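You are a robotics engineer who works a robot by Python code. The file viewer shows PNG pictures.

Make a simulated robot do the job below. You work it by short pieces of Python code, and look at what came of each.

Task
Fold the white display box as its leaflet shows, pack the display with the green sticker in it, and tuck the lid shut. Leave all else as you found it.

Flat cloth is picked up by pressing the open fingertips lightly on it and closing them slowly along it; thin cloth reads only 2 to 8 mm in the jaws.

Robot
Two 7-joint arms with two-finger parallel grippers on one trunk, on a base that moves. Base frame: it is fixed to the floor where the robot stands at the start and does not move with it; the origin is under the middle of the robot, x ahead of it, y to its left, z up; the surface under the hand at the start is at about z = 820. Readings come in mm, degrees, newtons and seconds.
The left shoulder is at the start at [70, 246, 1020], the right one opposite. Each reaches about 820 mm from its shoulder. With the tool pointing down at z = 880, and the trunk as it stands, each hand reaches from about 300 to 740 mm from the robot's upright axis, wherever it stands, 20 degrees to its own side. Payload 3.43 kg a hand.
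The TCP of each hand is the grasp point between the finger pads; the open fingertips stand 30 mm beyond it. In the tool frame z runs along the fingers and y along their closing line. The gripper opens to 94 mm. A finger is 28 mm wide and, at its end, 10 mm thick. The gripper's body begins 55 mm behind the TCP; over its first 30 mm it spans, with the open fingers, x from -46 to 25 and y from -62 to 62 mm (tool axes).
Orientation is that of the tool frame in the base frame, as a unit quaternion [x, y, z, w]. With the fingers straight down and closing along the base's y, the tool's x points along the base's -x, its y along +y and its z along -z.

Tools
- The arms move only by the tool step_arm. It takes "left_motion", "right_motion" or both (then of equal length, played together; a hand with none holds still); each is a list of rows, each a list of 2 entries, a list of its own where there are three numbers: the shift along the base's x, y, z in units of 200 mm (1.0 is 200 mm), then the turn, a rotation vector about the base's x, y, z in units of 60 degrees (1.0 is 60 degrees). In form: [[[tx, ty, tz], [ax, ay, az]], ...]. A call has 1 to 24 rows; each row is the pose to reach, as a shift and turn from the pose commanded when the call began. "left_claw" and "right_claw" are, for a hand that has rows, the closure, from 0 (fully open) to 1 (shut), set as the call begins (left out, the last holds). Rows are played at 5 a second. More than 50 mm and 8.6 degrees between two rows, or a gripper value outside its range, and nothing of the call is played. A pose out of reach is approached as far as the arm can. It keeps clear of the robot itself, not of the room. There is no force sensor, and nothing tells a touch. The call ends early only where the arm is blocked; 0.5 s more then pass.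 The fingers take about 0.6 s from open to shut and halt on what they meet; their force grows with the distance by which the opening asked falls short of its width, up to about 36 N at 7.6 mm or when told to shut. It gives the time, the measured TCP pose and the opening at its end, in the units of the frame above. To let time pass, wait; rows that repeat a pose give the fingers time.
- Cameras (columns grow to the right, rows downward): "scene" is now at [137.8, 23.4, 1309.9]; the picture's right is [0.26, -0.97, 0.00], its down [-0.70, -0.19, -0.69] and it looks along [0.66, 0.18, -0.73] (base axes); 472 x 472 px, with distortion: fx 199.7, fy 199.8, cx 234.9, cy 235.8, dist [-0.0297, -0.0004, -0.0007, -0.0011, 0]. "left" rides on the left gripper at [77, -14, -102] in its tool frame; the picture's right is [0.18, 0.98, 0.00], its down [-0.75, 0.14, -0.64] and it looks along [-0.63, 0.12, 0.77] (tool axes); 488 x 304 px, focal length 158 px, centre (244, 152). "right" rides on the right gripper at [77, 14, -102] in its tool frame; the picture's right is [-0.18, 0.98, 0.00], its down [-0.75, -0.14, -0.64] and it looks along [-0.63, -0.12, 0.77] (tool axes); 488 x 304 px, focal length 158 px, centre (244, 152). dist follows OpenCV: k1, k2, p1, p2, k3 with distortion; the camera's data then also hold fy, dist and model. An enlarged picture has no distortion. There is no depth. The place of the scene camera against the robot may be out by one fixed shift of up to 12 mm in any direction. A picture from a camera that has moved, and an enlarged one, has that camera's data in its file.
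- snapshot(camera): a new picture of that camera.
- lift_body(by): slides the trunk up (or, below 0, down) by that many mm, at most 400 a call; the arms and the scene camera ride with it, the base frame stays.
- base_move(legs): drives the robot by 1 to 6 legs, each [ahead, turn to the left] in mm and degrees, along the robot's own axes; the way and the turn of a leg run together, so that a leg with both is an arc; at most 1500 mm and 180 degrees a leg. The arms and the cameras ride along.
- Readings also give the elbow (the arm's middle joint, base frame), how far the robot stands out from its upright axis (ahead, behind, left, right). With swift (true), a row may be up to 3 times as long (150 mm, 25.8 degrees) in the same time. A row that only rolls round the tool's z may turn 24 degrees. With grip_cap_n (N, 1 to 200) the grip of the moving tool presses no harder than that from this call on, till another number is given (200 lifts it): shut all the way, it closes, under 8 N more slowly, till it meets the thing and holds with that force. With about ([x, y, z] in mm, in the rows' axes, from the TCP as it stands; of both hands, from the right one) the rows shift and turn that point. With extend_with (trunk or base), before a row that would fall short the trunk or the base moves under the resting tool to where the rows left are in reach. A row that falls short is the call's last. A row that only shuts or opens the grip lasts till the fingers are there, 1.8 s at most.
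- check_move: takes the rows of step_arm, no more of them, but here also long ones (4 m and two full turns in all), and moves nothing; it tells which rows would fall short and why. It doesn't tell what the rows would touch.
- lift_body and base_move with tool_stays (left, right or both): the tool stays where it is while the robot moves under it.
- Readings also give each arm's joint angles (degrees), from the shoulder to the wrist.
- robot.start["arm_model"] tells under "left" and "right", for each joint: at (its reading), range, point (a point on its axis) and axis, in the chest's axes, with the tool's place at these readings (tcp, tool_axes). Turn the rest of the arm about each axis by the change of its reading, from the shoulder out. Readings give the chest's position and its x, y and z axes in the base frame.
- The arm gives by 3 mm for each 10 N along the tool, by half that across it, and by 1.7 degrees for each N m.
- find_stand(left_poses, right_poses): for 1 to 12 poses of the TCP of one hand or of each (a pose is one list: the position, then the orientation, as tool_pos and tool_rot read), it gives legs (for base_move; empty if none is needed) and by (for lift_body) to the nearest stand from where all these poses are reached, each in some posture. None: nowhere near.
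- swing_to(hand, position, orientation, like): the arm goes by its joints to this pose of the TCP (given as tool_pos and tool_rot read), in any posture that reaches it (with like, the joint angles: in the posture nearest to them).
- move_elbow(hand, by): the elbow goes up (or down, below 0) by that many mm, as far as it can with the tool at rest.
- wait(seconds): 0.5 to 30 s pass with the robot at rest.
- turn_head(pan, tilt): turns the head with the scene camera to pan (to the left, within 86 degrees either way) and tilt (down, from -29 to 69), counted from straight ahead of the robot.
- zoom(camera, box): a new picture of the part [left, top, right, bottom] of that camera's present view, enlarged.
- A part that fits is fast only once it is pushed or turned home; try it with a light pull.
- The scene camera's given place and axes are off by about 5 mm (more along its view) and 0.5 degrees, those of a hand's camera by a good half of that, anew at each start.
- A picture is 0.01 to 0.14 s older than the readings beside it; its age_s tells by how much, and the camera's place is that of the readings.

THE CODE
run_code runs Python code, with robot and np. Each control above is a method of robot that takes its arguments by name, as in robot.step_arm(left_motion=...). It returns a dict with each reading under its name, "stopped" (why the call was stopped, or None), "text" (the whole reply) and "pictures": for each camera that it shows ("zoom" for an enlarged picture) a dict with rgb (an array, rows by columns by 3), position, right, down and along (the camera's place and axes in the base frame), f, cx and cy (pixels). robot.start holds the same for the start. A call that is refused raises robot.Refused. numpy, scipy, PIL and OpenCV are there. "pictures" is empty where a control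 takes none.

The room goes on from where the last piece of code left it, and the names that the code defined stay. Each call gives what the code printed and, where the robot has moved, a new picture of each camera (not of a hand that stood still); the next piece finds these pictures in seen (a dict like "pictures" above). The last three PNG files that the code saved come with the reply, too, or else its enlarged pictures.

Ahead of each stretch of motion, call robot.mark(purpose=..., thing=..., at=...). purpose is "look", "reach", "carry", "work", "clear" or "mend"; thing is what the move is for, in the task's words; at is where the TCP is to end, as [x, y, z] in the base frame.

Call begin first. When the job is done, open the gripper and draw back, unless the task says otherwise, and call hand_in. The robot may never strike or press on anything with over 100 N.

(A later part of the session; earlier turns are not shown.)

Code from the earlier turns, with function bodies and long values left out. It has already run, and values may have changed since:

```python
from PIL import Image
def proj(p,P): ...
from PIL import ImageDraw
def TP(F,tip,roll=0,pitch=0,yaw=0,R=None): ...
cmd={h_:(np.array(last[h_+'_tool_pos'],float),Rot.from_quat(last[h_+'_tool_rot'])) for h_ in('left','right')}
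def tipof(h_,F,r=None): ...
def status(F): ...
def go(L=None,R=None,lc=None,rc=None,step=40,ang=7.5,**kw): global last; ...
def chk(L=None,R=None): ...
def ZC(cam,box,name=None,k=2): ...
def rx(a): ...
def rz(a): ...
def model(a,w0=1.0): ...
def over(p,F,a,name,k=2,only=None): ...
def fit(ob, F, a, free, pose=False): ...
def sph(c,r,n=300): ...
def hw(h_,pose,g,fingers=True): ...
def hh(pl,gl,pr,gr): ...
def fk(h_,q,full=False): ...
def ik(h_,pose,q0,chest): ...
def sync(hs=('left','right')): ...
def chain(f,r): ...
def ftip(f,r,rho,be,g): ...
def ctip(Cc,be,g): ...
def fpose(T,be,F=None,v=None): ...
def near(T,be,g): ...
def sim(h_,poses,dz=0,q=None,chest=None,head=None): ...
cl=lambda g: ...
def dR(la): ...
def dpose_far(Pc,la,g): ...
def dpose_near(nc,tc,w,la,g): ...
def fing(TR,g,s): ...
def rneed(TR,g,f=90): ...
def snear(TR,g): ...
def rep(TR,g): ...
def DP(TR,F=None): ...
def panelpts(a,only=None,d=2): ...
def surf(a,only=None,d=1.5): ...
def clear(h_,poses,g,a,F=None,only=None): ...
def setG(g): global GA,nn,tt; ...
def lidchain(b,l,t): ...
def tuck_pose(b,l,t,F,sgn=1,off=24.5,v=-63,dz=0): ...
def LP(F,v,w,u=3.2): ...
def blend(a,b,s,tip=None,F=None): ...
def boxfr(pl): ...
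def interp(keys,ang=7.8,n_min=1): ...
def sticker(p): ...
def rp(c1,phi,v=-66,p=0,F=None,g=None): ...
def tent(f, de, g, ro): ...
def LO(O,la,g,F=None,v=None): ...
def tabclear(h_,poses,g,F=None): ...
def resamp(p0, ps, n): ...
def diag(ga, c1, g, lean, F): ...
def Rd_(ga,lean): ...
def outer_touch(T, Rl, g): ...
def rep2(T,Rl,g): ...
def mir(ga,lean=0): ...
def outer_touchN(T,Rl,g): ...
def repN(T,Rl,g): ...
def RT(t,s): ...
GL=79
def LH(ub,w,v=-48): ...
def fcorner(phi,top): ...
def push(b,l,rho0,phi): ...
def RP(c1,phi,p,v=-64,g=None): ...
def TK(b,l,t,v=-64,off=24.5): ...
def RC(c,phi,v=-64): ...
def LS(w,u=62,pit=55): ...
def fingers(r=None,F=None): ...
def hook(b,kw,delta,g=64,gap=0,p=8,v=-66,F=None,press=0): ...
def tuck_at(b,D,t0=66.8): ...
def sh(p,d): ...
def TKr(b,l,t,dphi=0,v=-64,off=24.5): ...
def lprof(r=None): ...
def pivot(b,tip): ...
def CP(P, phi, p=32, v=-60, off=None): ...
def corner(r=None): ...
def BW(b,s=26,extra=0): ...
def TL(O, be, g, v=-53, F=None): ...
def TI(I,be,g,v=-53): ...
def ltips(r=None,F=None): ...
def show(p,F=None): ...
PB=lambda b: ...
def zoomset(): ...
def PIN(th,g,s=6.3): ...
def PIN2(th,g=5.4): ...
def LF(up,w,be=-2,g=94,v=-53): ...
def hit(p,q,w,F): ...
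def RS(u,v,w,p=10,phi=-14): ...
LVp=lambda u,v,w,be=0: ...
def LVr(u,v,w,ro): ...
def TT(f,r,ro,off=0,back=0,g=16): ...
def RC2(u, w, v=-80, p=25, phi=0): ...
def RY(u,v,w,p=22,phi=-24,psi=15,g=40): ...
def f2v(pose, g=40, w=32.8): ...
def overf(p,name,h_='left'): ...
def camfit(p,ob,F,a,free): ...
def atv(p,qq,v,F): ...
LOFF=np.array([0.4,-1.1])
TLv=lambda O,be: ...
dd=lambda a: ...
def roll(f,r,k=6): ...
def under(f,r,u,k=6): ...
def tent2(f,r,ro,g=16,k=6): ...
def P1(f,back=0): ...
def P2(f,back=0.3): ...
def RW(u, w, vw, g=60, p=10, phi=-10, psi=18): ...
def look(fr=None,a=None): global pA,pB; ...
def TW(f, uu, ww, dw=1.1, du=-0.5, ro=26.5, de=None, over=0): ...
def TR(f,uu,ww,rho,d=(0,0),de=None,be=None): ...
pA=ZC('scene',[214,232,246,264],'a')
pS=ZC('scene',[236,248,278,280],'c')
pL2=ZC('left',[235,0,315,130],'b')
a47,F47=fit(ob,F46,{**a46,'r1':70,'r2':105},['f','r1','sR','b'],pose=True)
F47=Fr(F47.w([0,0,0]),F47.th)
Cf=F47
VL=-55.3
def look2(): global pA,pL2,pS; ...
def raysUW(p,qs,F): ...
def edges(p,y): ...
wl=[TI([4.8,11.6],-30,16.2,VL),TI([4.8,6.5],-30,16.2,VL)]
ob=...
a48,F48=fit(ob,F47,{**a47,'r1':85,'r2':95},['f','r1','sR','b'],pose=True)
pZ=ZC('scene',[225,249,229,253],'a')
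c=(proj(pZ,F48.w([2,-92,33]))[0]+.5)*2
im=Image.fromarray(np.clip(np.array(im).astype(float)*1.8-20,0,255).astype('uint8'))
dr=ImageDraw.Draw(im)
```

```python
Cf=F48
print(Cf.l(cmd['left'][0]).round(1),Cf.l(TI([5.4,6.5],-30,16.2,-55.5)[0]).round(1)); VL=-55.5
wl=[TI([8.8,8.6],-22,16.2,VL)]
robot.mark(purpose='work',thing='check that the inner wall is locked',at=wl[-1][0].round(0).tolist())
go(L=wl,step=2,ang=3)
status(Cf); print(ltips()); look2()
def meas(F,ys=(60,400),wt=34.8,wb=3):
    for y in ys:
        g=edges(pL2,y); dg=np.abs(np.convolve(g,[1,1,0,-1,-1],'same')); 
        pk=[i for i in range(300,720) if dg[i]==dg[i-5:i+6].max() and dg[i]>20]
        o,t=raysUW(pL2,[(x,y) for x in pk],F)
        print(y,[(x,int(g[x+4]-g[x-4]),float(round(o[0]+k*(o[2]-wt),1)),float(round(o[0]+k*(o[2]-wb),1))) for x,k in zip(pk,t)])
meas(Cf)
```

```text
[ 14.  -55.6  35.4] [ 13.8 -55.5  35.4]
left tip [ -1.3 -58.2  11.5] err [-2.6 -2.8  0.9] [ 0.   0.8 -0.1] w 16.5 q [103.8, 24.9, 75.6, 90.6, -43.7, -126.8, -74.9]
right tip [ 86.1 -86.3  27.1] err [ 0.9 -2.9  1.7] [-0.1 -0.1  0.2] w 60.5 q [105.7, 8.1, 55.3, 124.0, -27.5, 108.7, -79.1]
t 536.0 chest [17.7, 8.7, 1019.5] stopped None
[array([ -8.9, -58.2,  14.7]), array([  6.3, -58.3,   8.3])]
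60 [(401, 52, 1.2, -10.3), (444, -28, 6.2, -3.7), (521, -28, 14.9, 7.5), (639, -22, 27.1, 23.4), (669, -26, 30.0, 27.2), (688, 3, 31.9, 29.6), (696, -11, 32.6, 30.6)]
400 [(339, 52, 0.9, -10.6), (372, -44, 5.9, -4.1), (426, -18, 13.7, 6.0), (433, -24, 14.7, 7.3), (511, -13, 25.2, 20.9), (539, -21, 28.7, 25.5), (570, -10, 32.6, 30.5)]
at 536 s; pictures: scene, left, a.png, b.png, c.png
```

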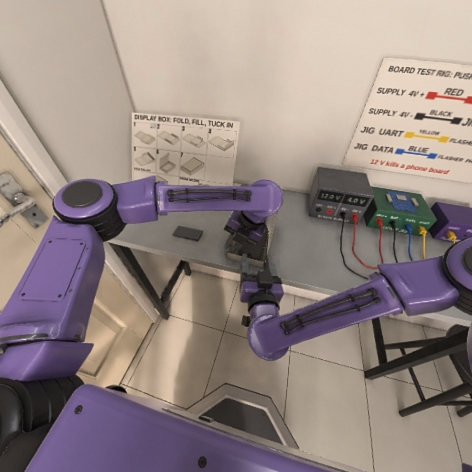

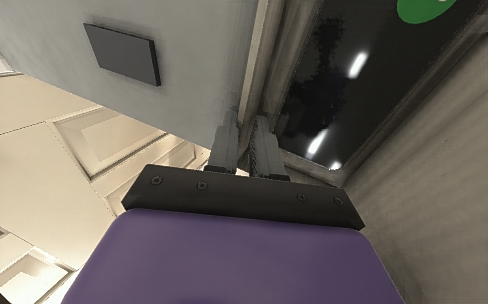

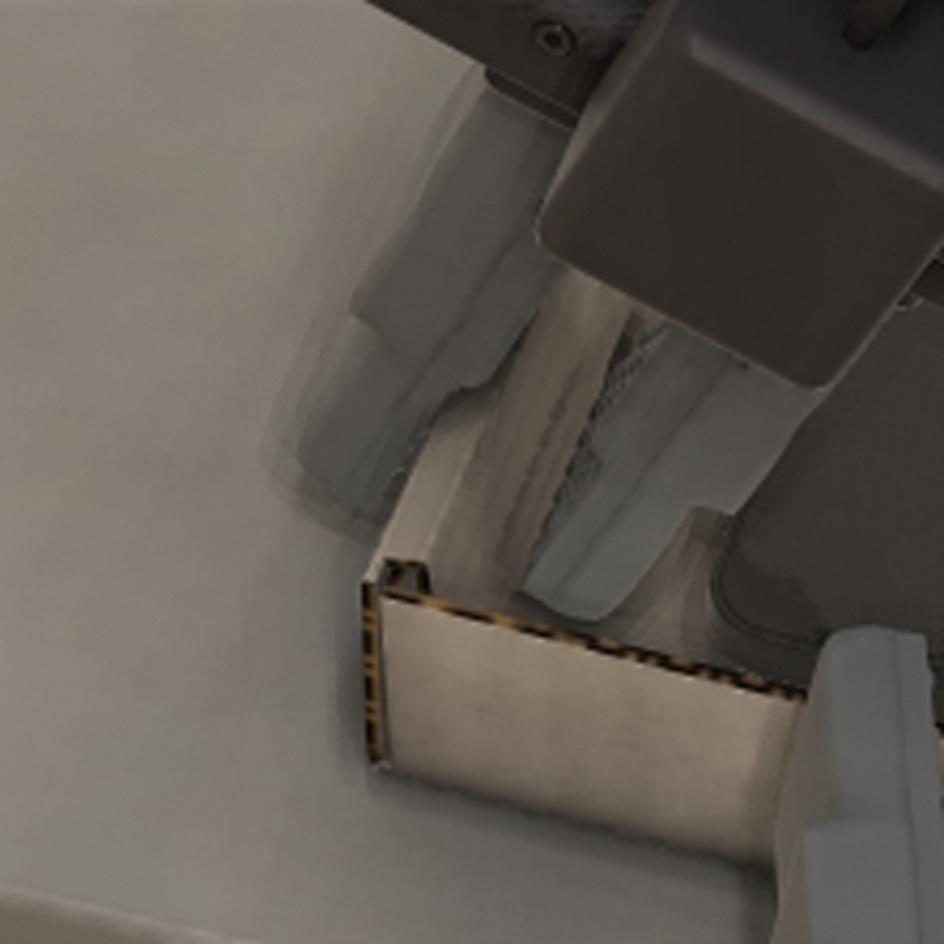

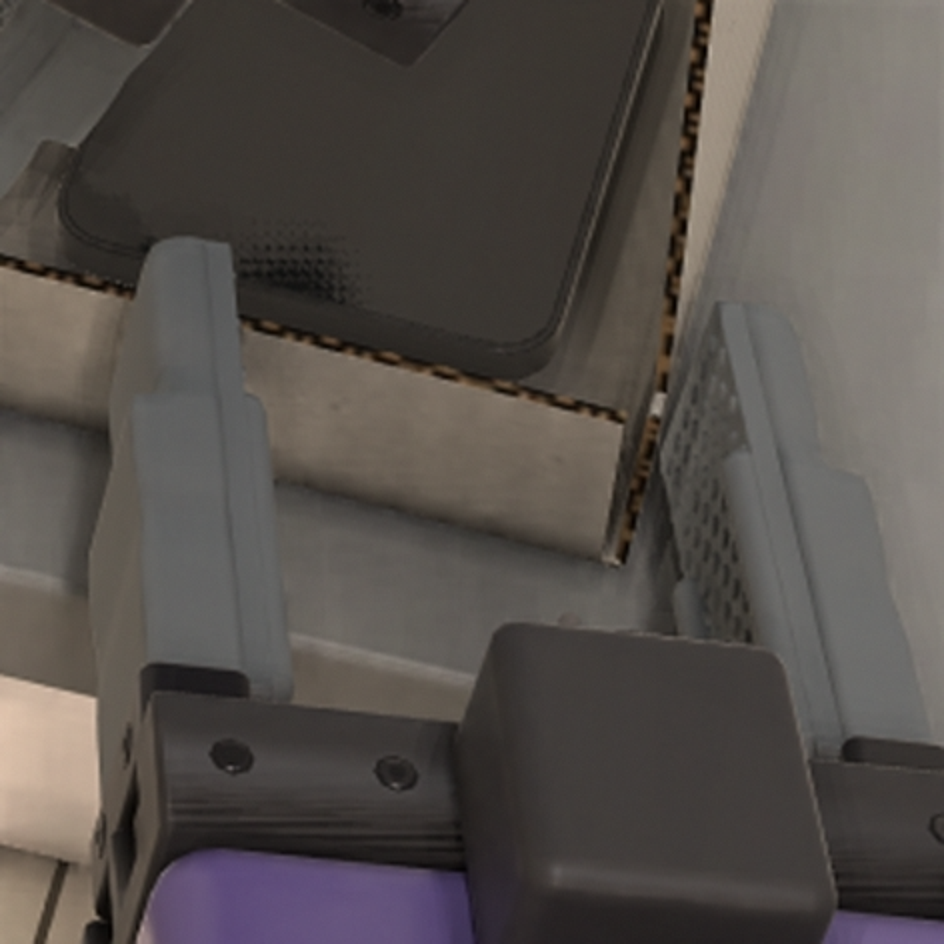

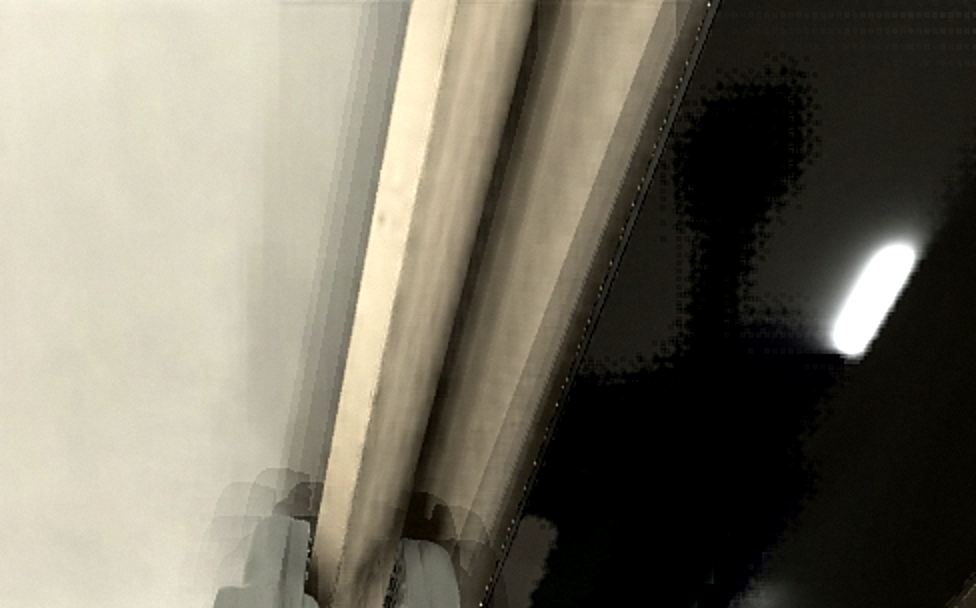

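```python
wl=[TI([13.2,11.5],-8,16.2,VL)]
robot.mark(purpose='work',thing='check that the inner wall is locked',at=wl[-1][0].round(0).tolist())
go(L=wl,step=3,ang=4)
status(Cf); print(ltips()); look2(); meas(Cf)
```

```text
left tip [  4.1 -57.   10. ] err [-1.2 -1.5 -1.5] [ 0.   0.6 -0.4] w 16.6 q [99.4, 33.6, 83.2, 94.6, -47.8, -116.8, -83.6]
right tip [ 86.5 -86.   27.2] err [ 1.1 -2.6  1.8] [-0.  -0.2 -0. ] w 60.6 q [105.8, 8.0, 55.4, 124.0, -27.5, 108.8, -79.2]
t 537.3 chest [18.1, 8.6, 1019.4] stopped None
[array([ -4.1, -56.9,  11.3]), array([ 12.3, -57. ,   8.8])]
60 [(366, -10, -2.8, -7.0), (380, -15, -1.2, -5.0), (397, -8, 0.7, -2.5), (407, 69, 1.8, -1.1), (457, -24, 7.4, 6.1), (476, -26, 9.5, 8.8), (489, 15, 10.9, 10.6), (504, 21, 12.5, 12.7), (519, 9, 14.2, 14.8), (598, -19, 22.6, 25.7), (626, -29, 25.6, 29.5), (648, -4, 27.9, 32.4), (657, -27, 28.8, 33.7)]
400 [(343, 59, 1.3, -1.7), (382, -26, 6.9, 5.5), (397, -37, 9.0, 8.2), (423, 16, 12.7, 12.9), (424, 20, 12.8, 13.1), (503, -24, 23.7, 27.1), (520, 22, 26.0, 30.0), (531, -20, 27.5, 31.9), (584, -13, 34.6, 41.0)]
at 537 s; pictures: scene, left, a.png, b.png, c.png
```

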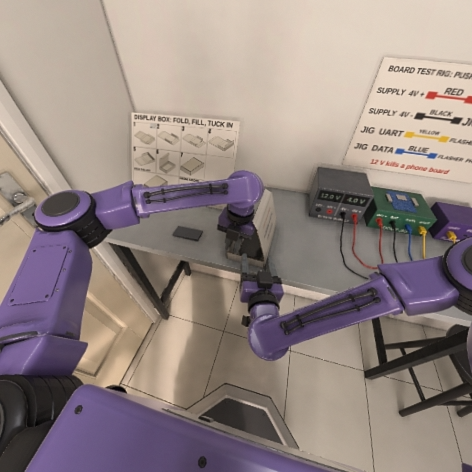

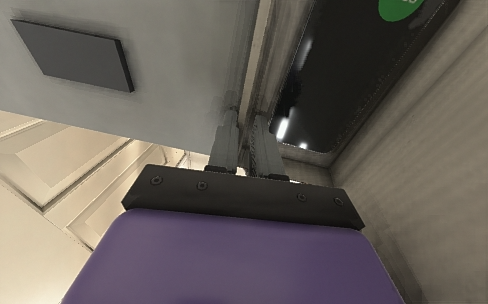

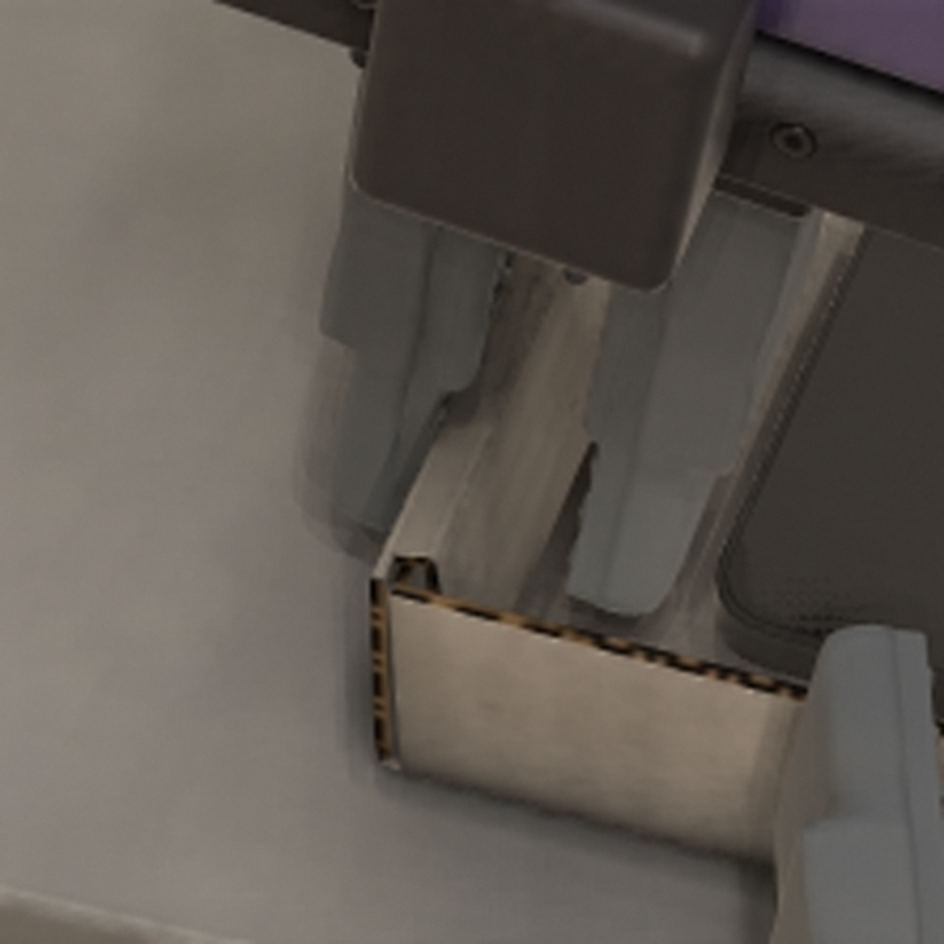

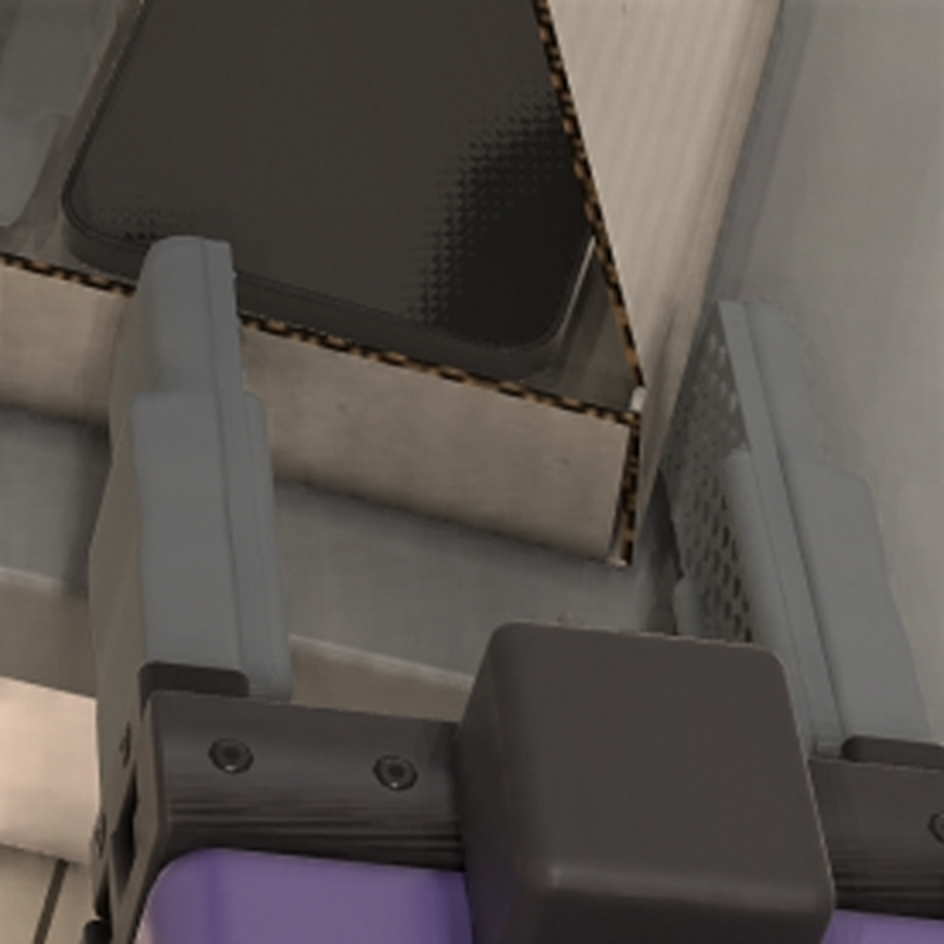

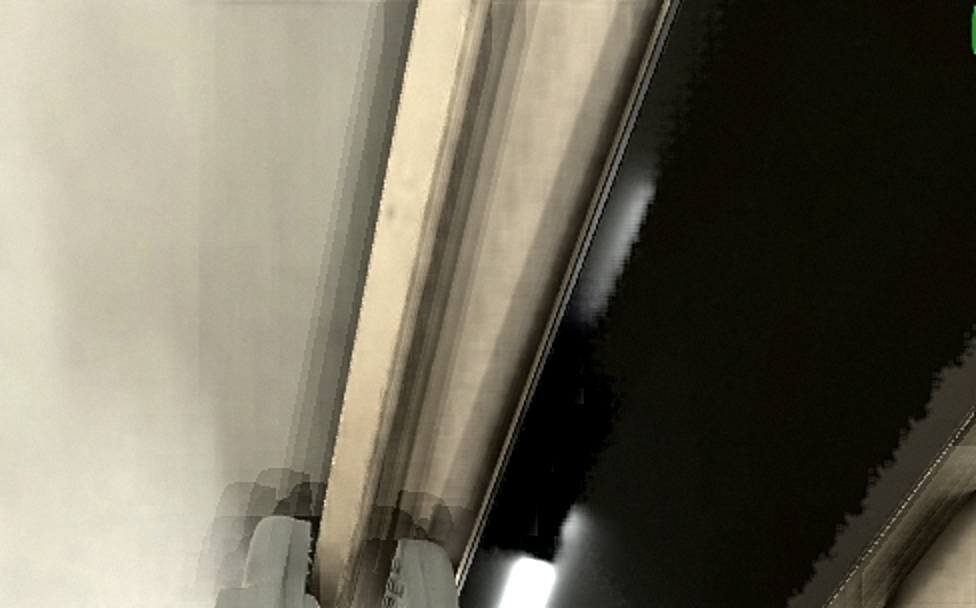

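```python
ob=[(pA,'front',0,(387,767)),(pA,'front',1,(377,580)),(pA,'inner',0,(429,562)),(pA,'sideR',1,(393,593)),(pS,'back',0,(624,564)),(pS,'back',1,(634,415)),(pS,'sideR',2,(627,418))]
a49,F49=fit(ob,F48,{**a48,'r1':85,'r2':95},['f','r1','sR','b'],pose=True)
Cf=F49; print(GL)
LOFF0=LOFF
w1=sh(cmd['left'],[-2.5,0,0.5]); w2=TI([12,22],-3,16.2,VL); w3=TI([11,42],0,16.2,VL)
w4=LH(6.3,41,v=-58); w5=LH(6.3,31.0,v=-58)
robot.mark(purpose='work',thing='ridge of the front wall',at=w5[0].round(0).tolist())
go(L=[w1,w2,w3],step=12,ang=5)
go(L=[w4,(w5[0],w5[1],4)],lc=cl(79),step=16)
status(Cf); print(ltips())
pA=ZC('scene',[214,232,246,264],'a'); pB=ZC('scene',[234,202,272,234],'b'); pC=ZC('scene',[205,180,335,310],'c')
```

```text
{'f': 91.0, 'r1': 82.8, 'sR': 87.2, 'b': 92.6, 'du': 2.3, 'dv': 0.9, 'dth': -0.5} res mm [-0.2, 0.3, 0.3, -0.3, -0.3, 0.1, -0.6, -0.4, -0.6, 0.3, 0.1, -0.6, 1.2, 0.5]
79
left tip [-39.7 -58.7  40.1] err [ 1.3 -2.8  9.1] [ 0.4 -1.1  0. ] w 79.6 q [97.4, 45.5, 90.0, 97.6, -45.7, -114.7, -92.8]
right tip [ 83.7 -88.   27.8] err [-0.  -4.5  2.3] [0.  0.  0.3] w 60.4 q [105.6, 8.0, 55.2, 123.9, -27.8, 108.5, -78.9]
t 540.5 chest [16.9, 10.0, 1019.7] stopped None
[array([-79.5, -58.7,  39.4]), array([  0. , -58.7,  40.8])]
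at 541 s; pictures: scene, left, a.png, b.png, c.png
```

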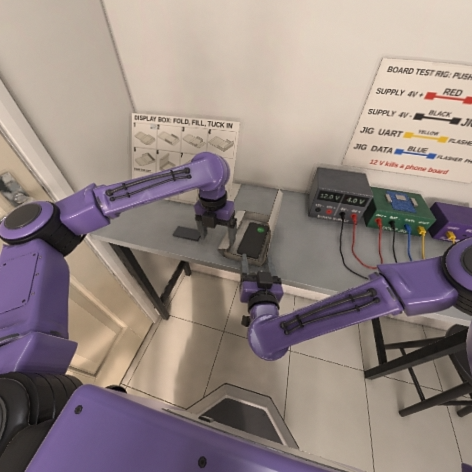

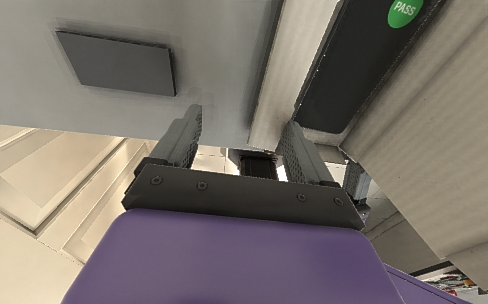

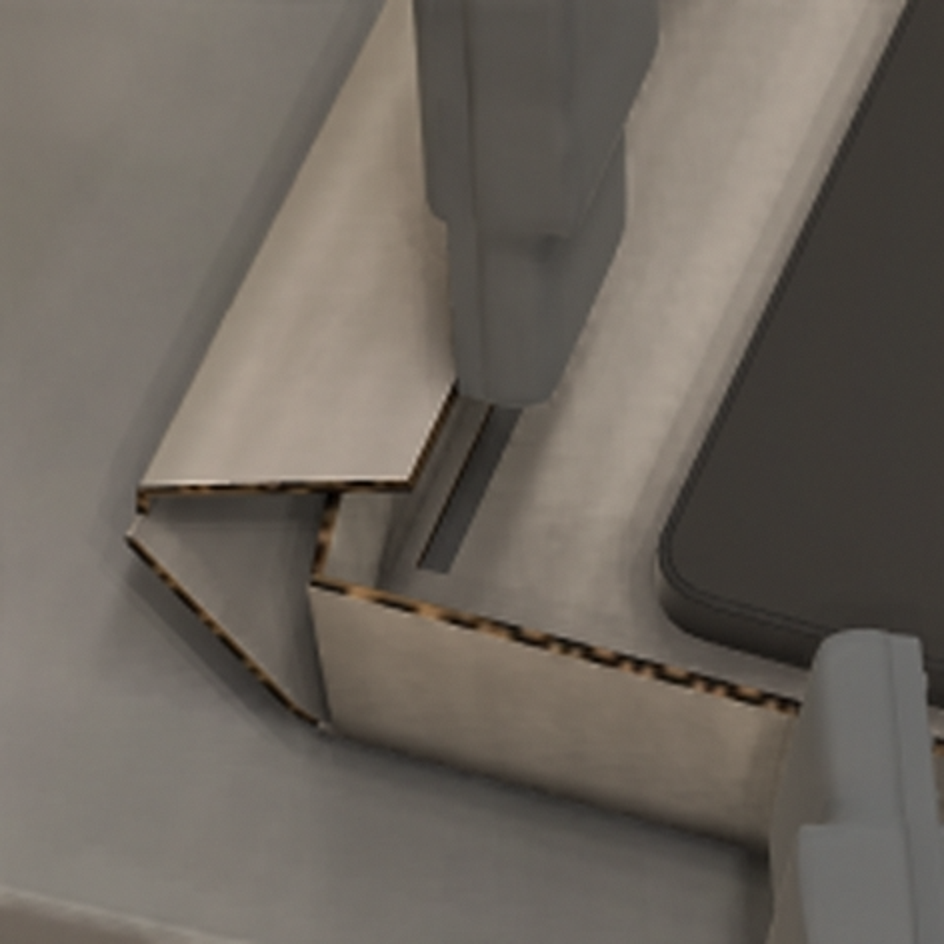

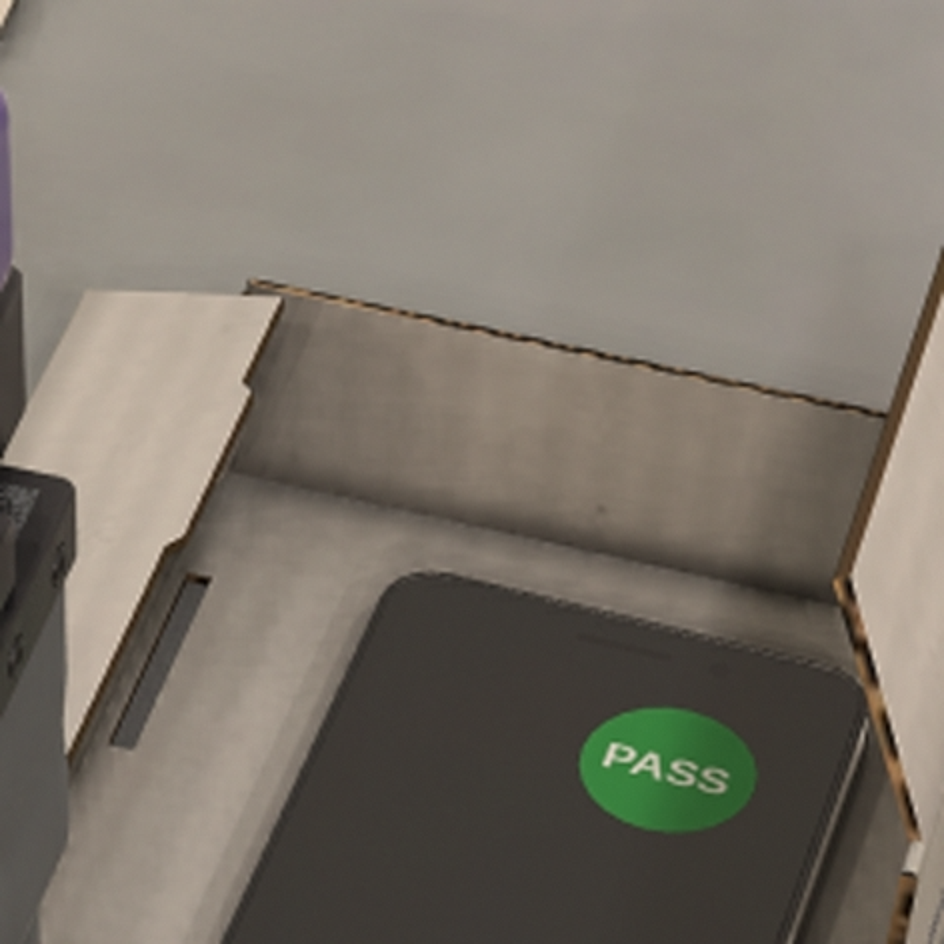

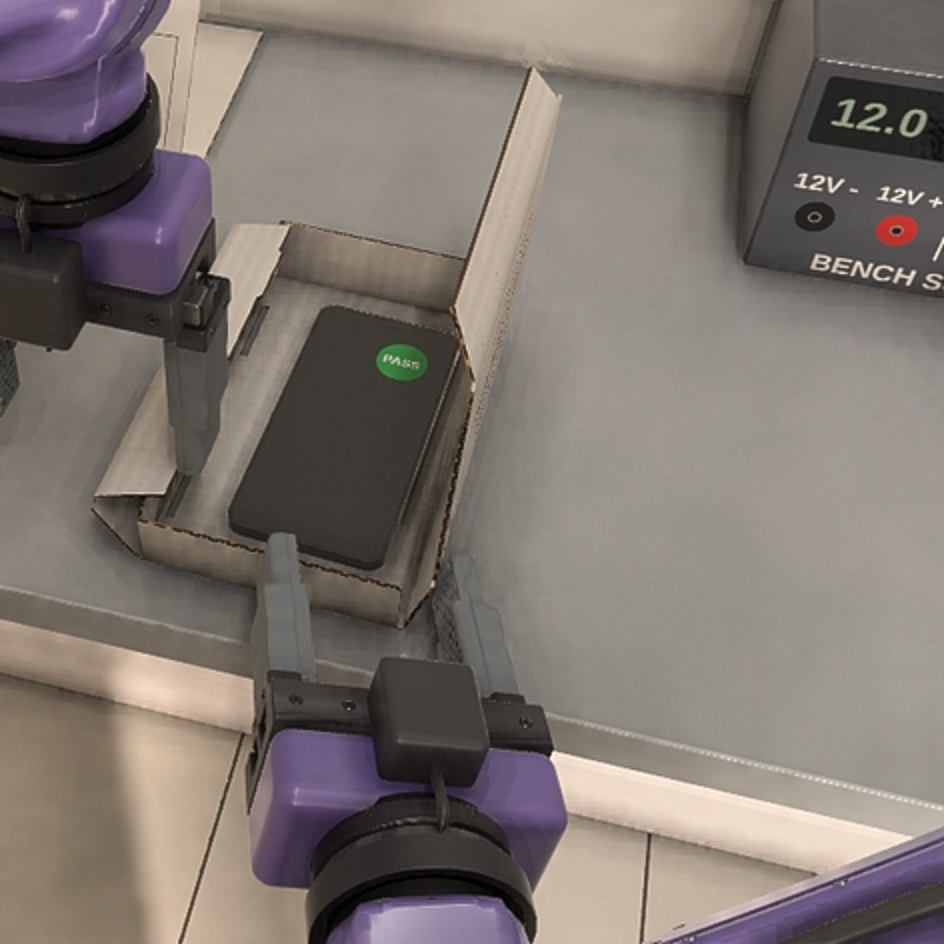

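```python
w=sh(cmd['left'],[0,0,8.3])
robot.mark(purpose='mend',thing='front wall of the display box',at=w[0].round(0).tolist())
go(L=[w],step=4)
status(Cf); print(ltips())
pA=ZC('scene',[210,230,242,262],'a'); pB=ZC('scene',[232,200,270,232],'b'); pS=ZC('scene',[236,248,278,280],'c')
```

```text
left tip [-42.2 -59.3  39.7] err [-0.7 -3.3  0.4] [-0.  -0.2  0. ] w 79.5 q [98.1, 45.2, 89.4, 97.3, -45.0, -115.5, -92.3]
right tip [ 83.9 -86.7  26.4] err [ 0.1 -3.2  1. ] [-0.1  0.1  0.2] w 60.4 q [105.6, 8.0, 55.3, 123.9, -27.7, 108.5, -78.9]
t 541.6 chest [17.5, 11.7, 1020.0] stopped None
[array([-82. , -59.3,  39.5]), array([ -2.5, -59.3,  39.9])]
at 542 s; pictures: scene, a.png, b.png, c.png
```

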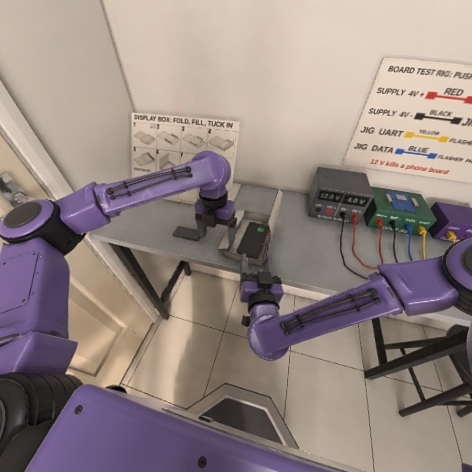

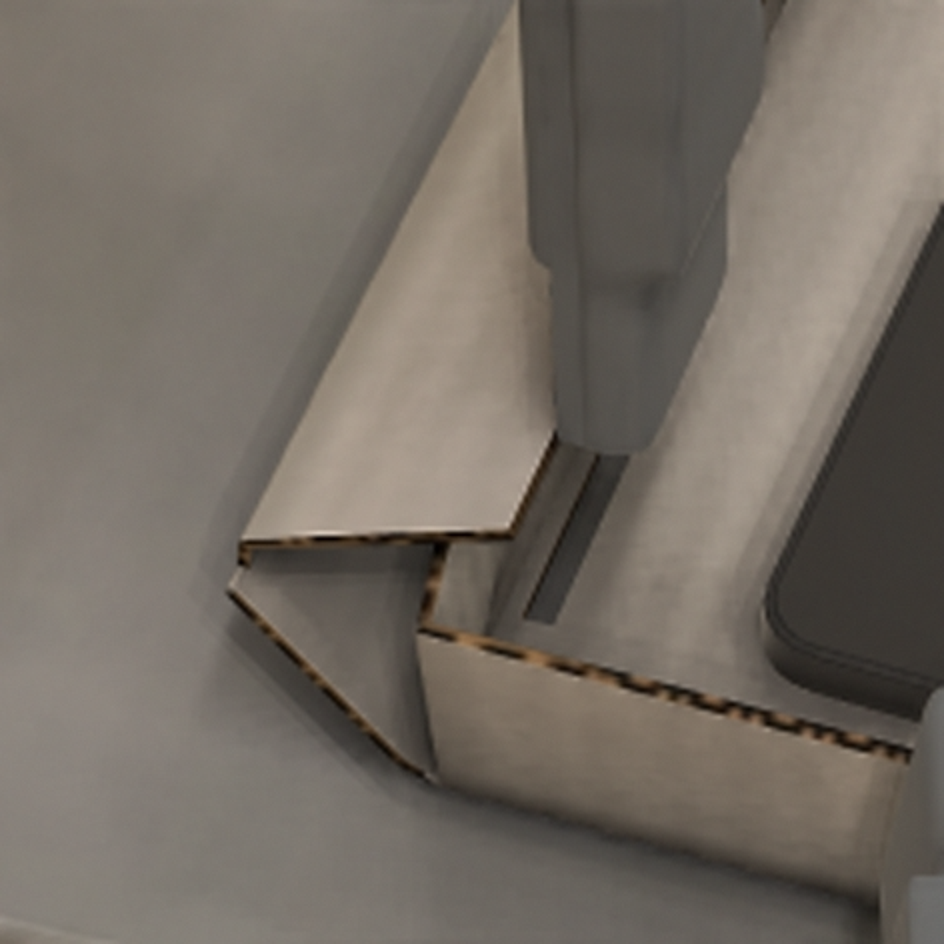

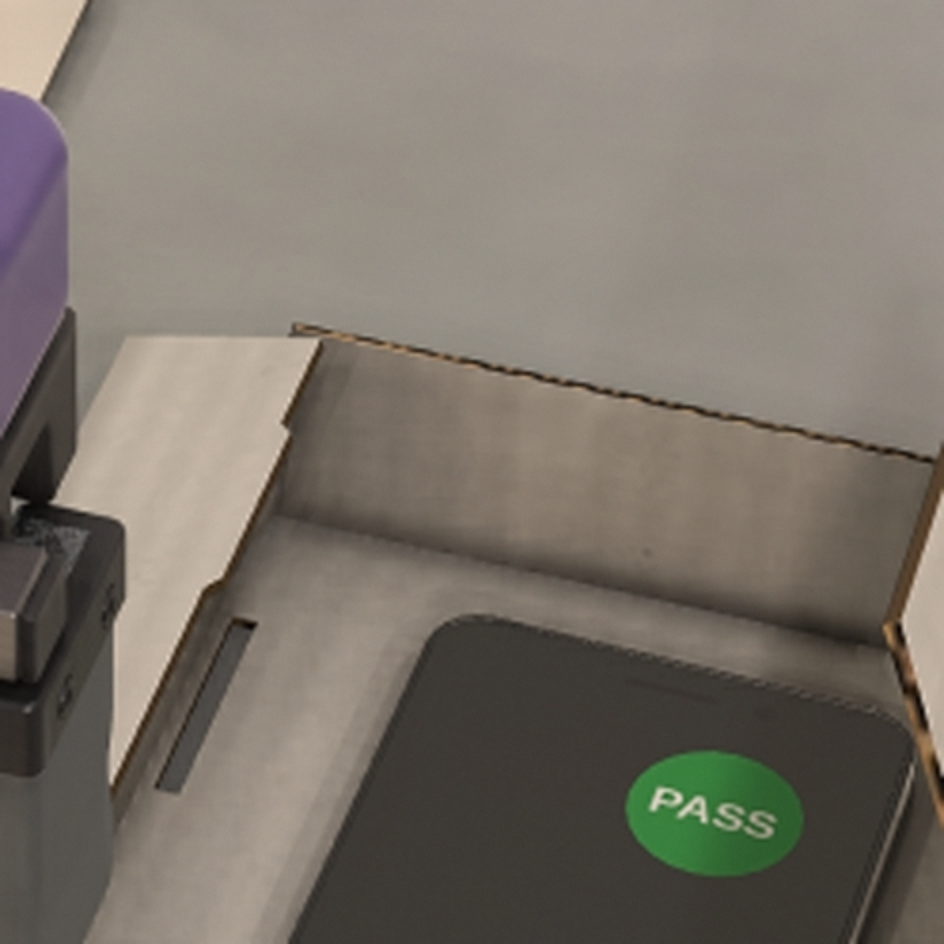

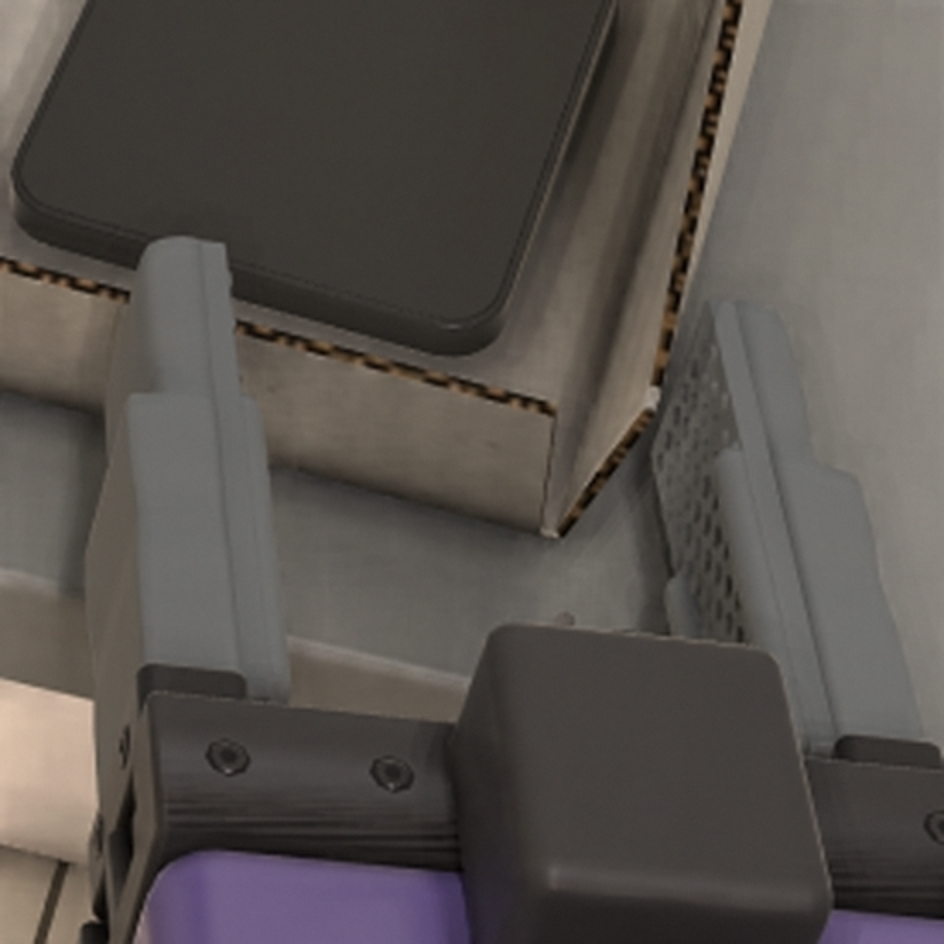

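```python
ob=[(pA,'front',0,(430,780)),(pA,'front',1,(231,592)),(pA,'inner',0,(243,546)),(pA,'inner',1,(512,536)),(pA,'sideR',1,(420,630)),
    (pB,'inner',11,(127,337)),(pB,'inner',10,(320,340)),(pB,'sideL',1,(296,327)),(pS,'back',0,(560,536)),(pS,'back',1,(650,408)),(pS,'sideR',2,(556,410)),
    (pA,'slotR',3,(526,617)),(pA,'slotR',2,(553,623)),(pB,'slotL',3,(234,619)),(pB,'slotL',2,(257,622)),(pB,'slotL',0,(157,788)),(pB,'slotL',1,(179,793))]
a50,F50=fit(ob,F49,{**a49,'f':45,'r1':66,'r2':45,'sR':78,'sL':78,'b':70,'eR':80,'eL':85},['f','r1','r2','sR','sL','b'],pose=True)
P=model(a50); print(P['inner'][[0,1,3]].round(1))
print(ltips(F=F50), tipof('right',F50).round(1))
over(pA,F50,a50,'a',only=['front','inner','side','ear','ridge']); 
over(pB,F50,a50,'b',only=['front','inner','side','ear','ridge'])
print(F50.w([0,0,0]).round(1),F50.th)
```

```text
{'f': 49.7, 'r1': 54.8, 'r2': 58.2, 'sR': 81.2, 'sL': 81.5, 'b': 73.6, 'du': -8.5, 'dv': 3.4, 'dth': -0.4} res mm [-0.3, 0.3, -0.4, -0.6, 0.1, -0.2, -0.0, -0.1, -0.6, -0.2, 0.0, -0.1, 0.0, 0.1, -1.0, -0.6, -0.8, -0.4, 0.1, -0.3, 0.6, 0.2, 0.3, 0.6, 0.6, 0.8, 0.3, -0.1, 0.4, 0.2, 0.2, 0.1, 0.5, 0.2]
[[-20.4 -91.5  30. ]
 [  8.8 -88.5  39.1]
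 [ 10.9 -67.   39.8]]
[array([-73.1, -63.1,  39.5]), array([  6.4, -62.7,  39.9])] [ 92.9 -89.6  26.4]
[544.8 292.5 821. ] -79.57091046202575
at 542 s; pictures: a.png, b.png
```

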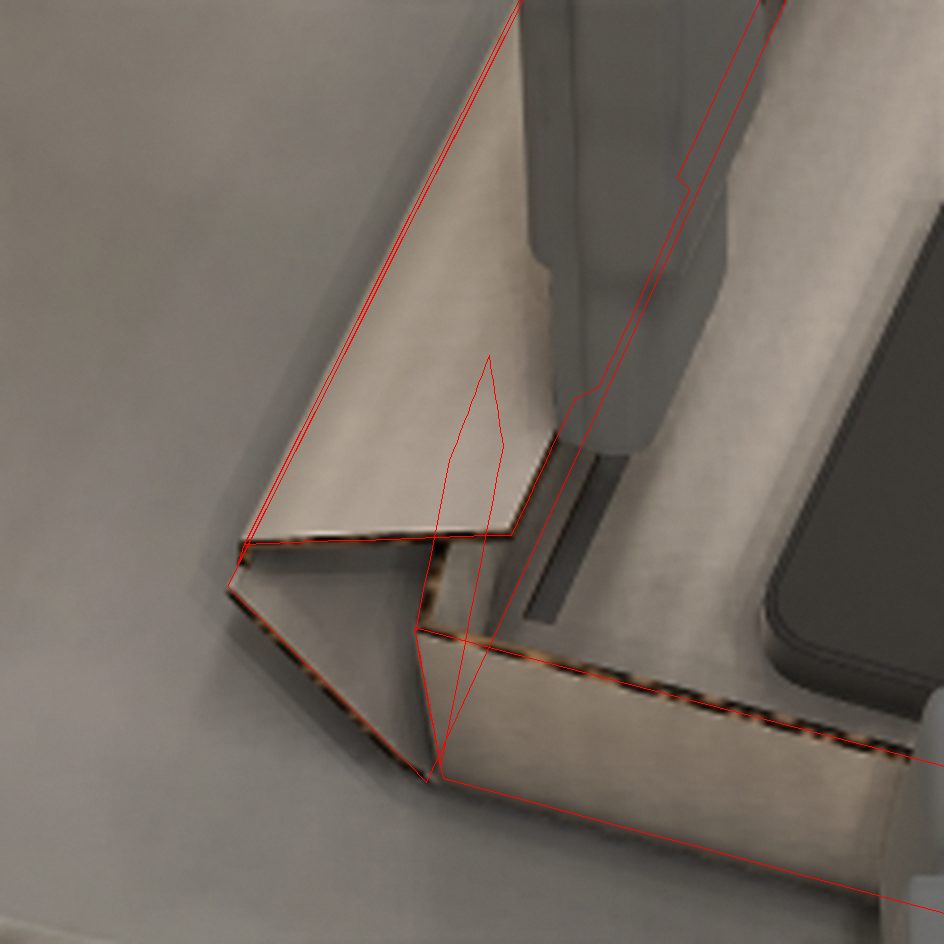

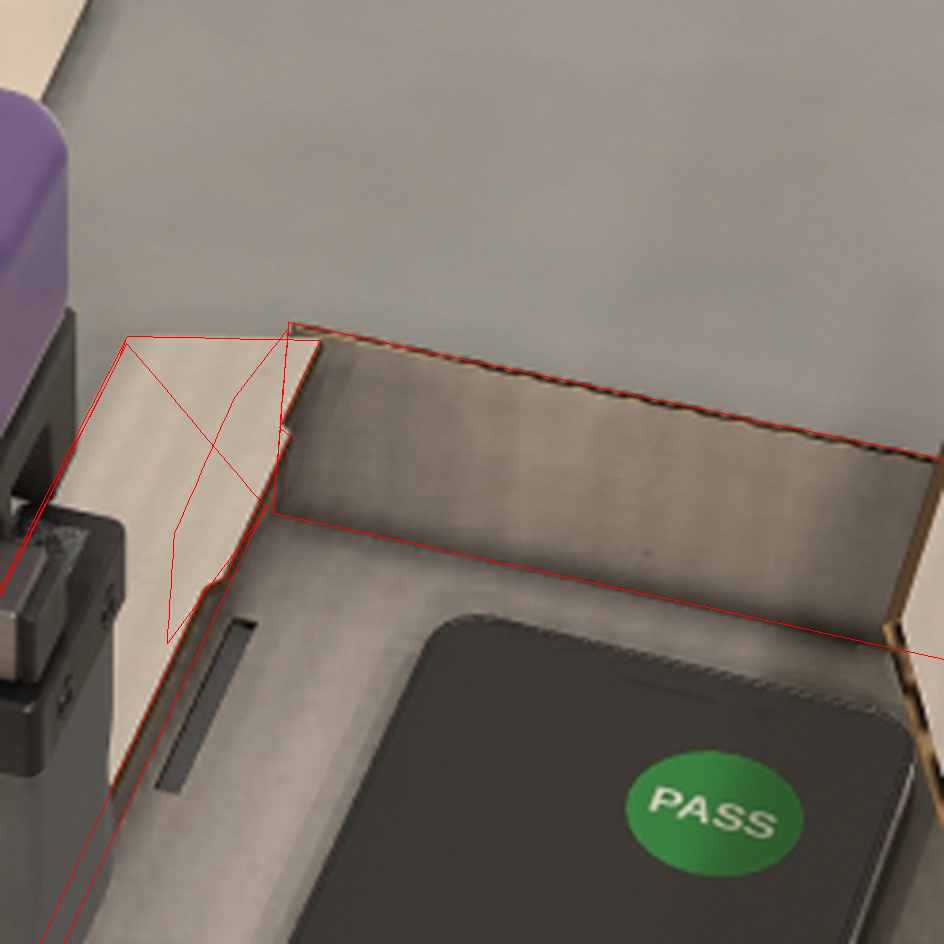

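```python
Cf=F50
def RT(uc,vw,wc,g=44,p=10,phi=-10,oh=11,psi=0):
    # +u pad's lower tip corner at u=uc; the -u finger's lower pad edge passes (v=vw,w=wc), its tip oh beyond
    f=np.radians(phi); y2=np.array([np.cos(f),0,np.sin(f)]); x=np.array([np.sin(f),0,-np.cos(f)]); z=np.array([0,1.,0])
    M=rz(psi)@rx(-p); Rl=M@np.stack([x,np.cross(z,x),z],1); Y=M@y2; X=Rl[:,0]; Zt=Rl[:,2]
    A=14*X-g/2*Y-oh*Zt; B=14*X+g/2*Y
    c=np.array([uc-B[0],vw-A[1],wc-A[2]])
    RT.info=dict(A=(c+A).round(1),B=(c+B).round(1))
    return TP(Cf,c+np.array([-0.5,3.0,-1.5]),R=Rl)
r1_=sh(cmd['right'],[2,-3,14]); r2_=RT(124,-101,38); r3_=RT(114,-98.4,36); r4_=RT(114,-98.4,31); print(RT.info); r5_=RT(114,-93,31)
chk(R=[r1_,r2_,r3_,r4_,r5_])
l1=sh(cmd['left'],[0,0,18]); l2=LVr(5,30,62,6); l3=LVr(17,122,52,12); l4=LVr(17,121,25,12); l5=LVr(17,112,25,12)
chk(L=[l1,l2,l3,l4,l5])
aa={**a50,'l':12,'t':34}
print('left clear',clear('left',[l1,l2,l3,l4,l5],16,aa,Cf),clear('left',[l3,l4,l5],16,{**aa,'b':92,'l':15},Cf,only=['lid','tuck']))
print('right clear',clear('right',[r1_],60,aa,Cf),clear('right',[r2_],44,aa,Cf))
for p_ in (l3,l4,l5):
    H_=Cf.l(hw('left',p_,16)); print(H_.min(0).round(0),H_.max(0).round(0))
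pC=ZC('scene',[130,110,330,310],'a')
print('leaflet foot',hit(pC,(470,530),0,Cf))
```

```text
{'A': array([ 70.7, -98.4,  31. ]), 'B': array([114. , -88.9,  21.6])}
every row is in reach
every row is in reach
left clear [25.0, 22.0, 19.0, 7.0, 1.0] [1.0, 0.0, 0.0]
right clear [2.0] [3.0]
[-38.  21.  49.] [ 72. 197. 322.]
[-38.  20.  22.] [ 72. 196. 295.]
[-38.  11.  22.] [ 72. 187. 295.]
leaflet foot [-37.3  58.7   0. ]
at 542 s; pictures: scene, a.png
```

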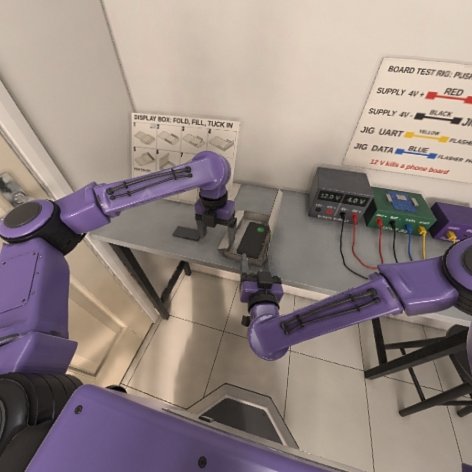

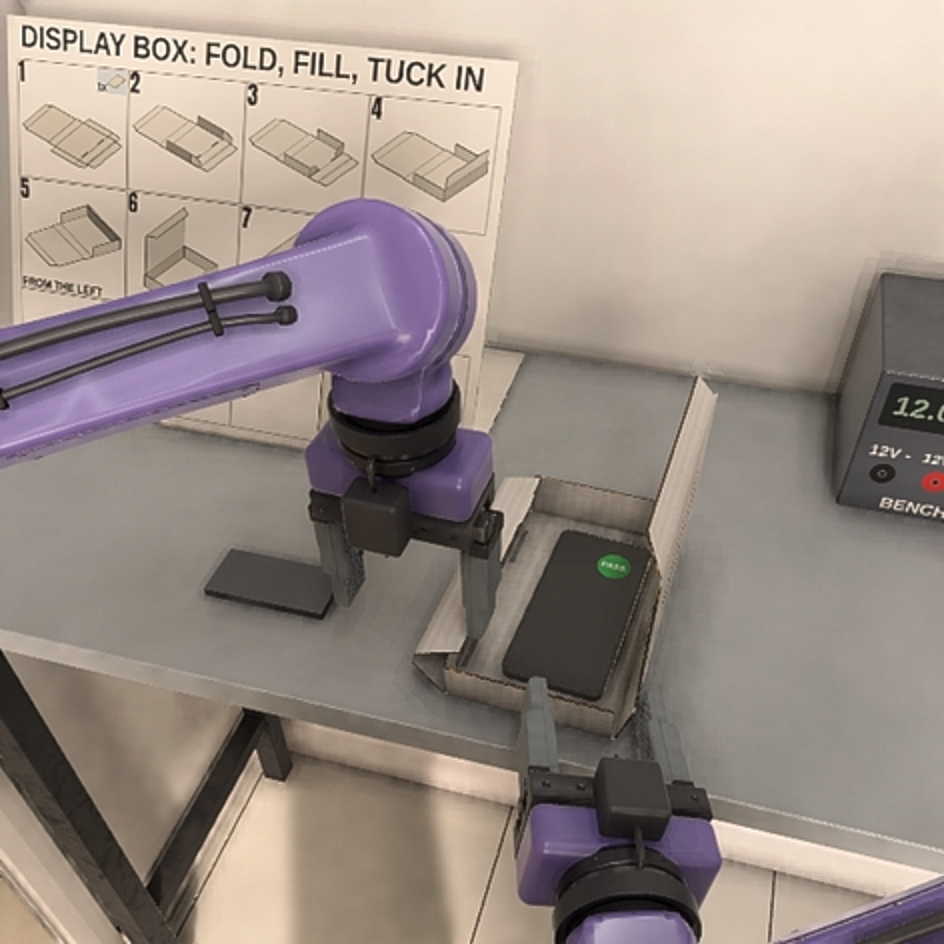

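```python
RTg=lambda uc,vw,wc:RT(uc,vw,wc,g=60.3,phi=-8,oh=12)
r1_=sh(cmd['right'],[4,-3,13]); r2_=RTg(126,-99,38); print(RT.info)
l1=sh(cmd['left'],[0,0,20]); l2=LVr(0,20,64,6); l3=LVr(27,122,54,12); l4=LVr(27,122,25,12)
print(clear('left',[l1,l2,l3,l4],16,aa,Cf),clear('right',[r1_,r2_],60,aa,Cf))
robot.mark(purpose='mend',thing='side walls of the display box',at=l4[0].round(0).tolist())
go(L=[l1],R=[r1_],step=20)
go(L=[l2,l3,(l4[0],l4[1],15)],R=[(r2_[0],r2_[1],5)],lc=cl(16),step=40,ang=5)
status(Cf)
pA=ZC('scene',[210,230,242,262],'a'); pB=ZC('scene',[232,200,270,232],'b'); pS=ZC('scene',[232,244,278,280],'c')
```

```text
{'A': array([ 66.3, -99. ,  38. ]), 'B': array([126. , -88.6,  27.7])}
[27.0, 24.0, 21.0, 8.0] [2.0, 5.0]
left tip [ 27.6 118.8  22.7] err [ 0.7 -3.1 -2.2] [-0.1  0.2  0.1] w 16.3 q [92.7, 11.8, 93.3, 45.9, -65.5, -101.7, -117.8]
right tip [ 96.5 -85.   44.5] err [-1.  -2.4  0.6] [-0.   0.1  0.3] w 60.4 q [109.5, -4.9, 59.8, 114.4, -16.7, 129.9, -87.5]
t 544.9 chest [17.5, 10.0, 1018.1] stopped None
at 545 s; pictures: scene, right, left, a.png, b.png, c.png
```

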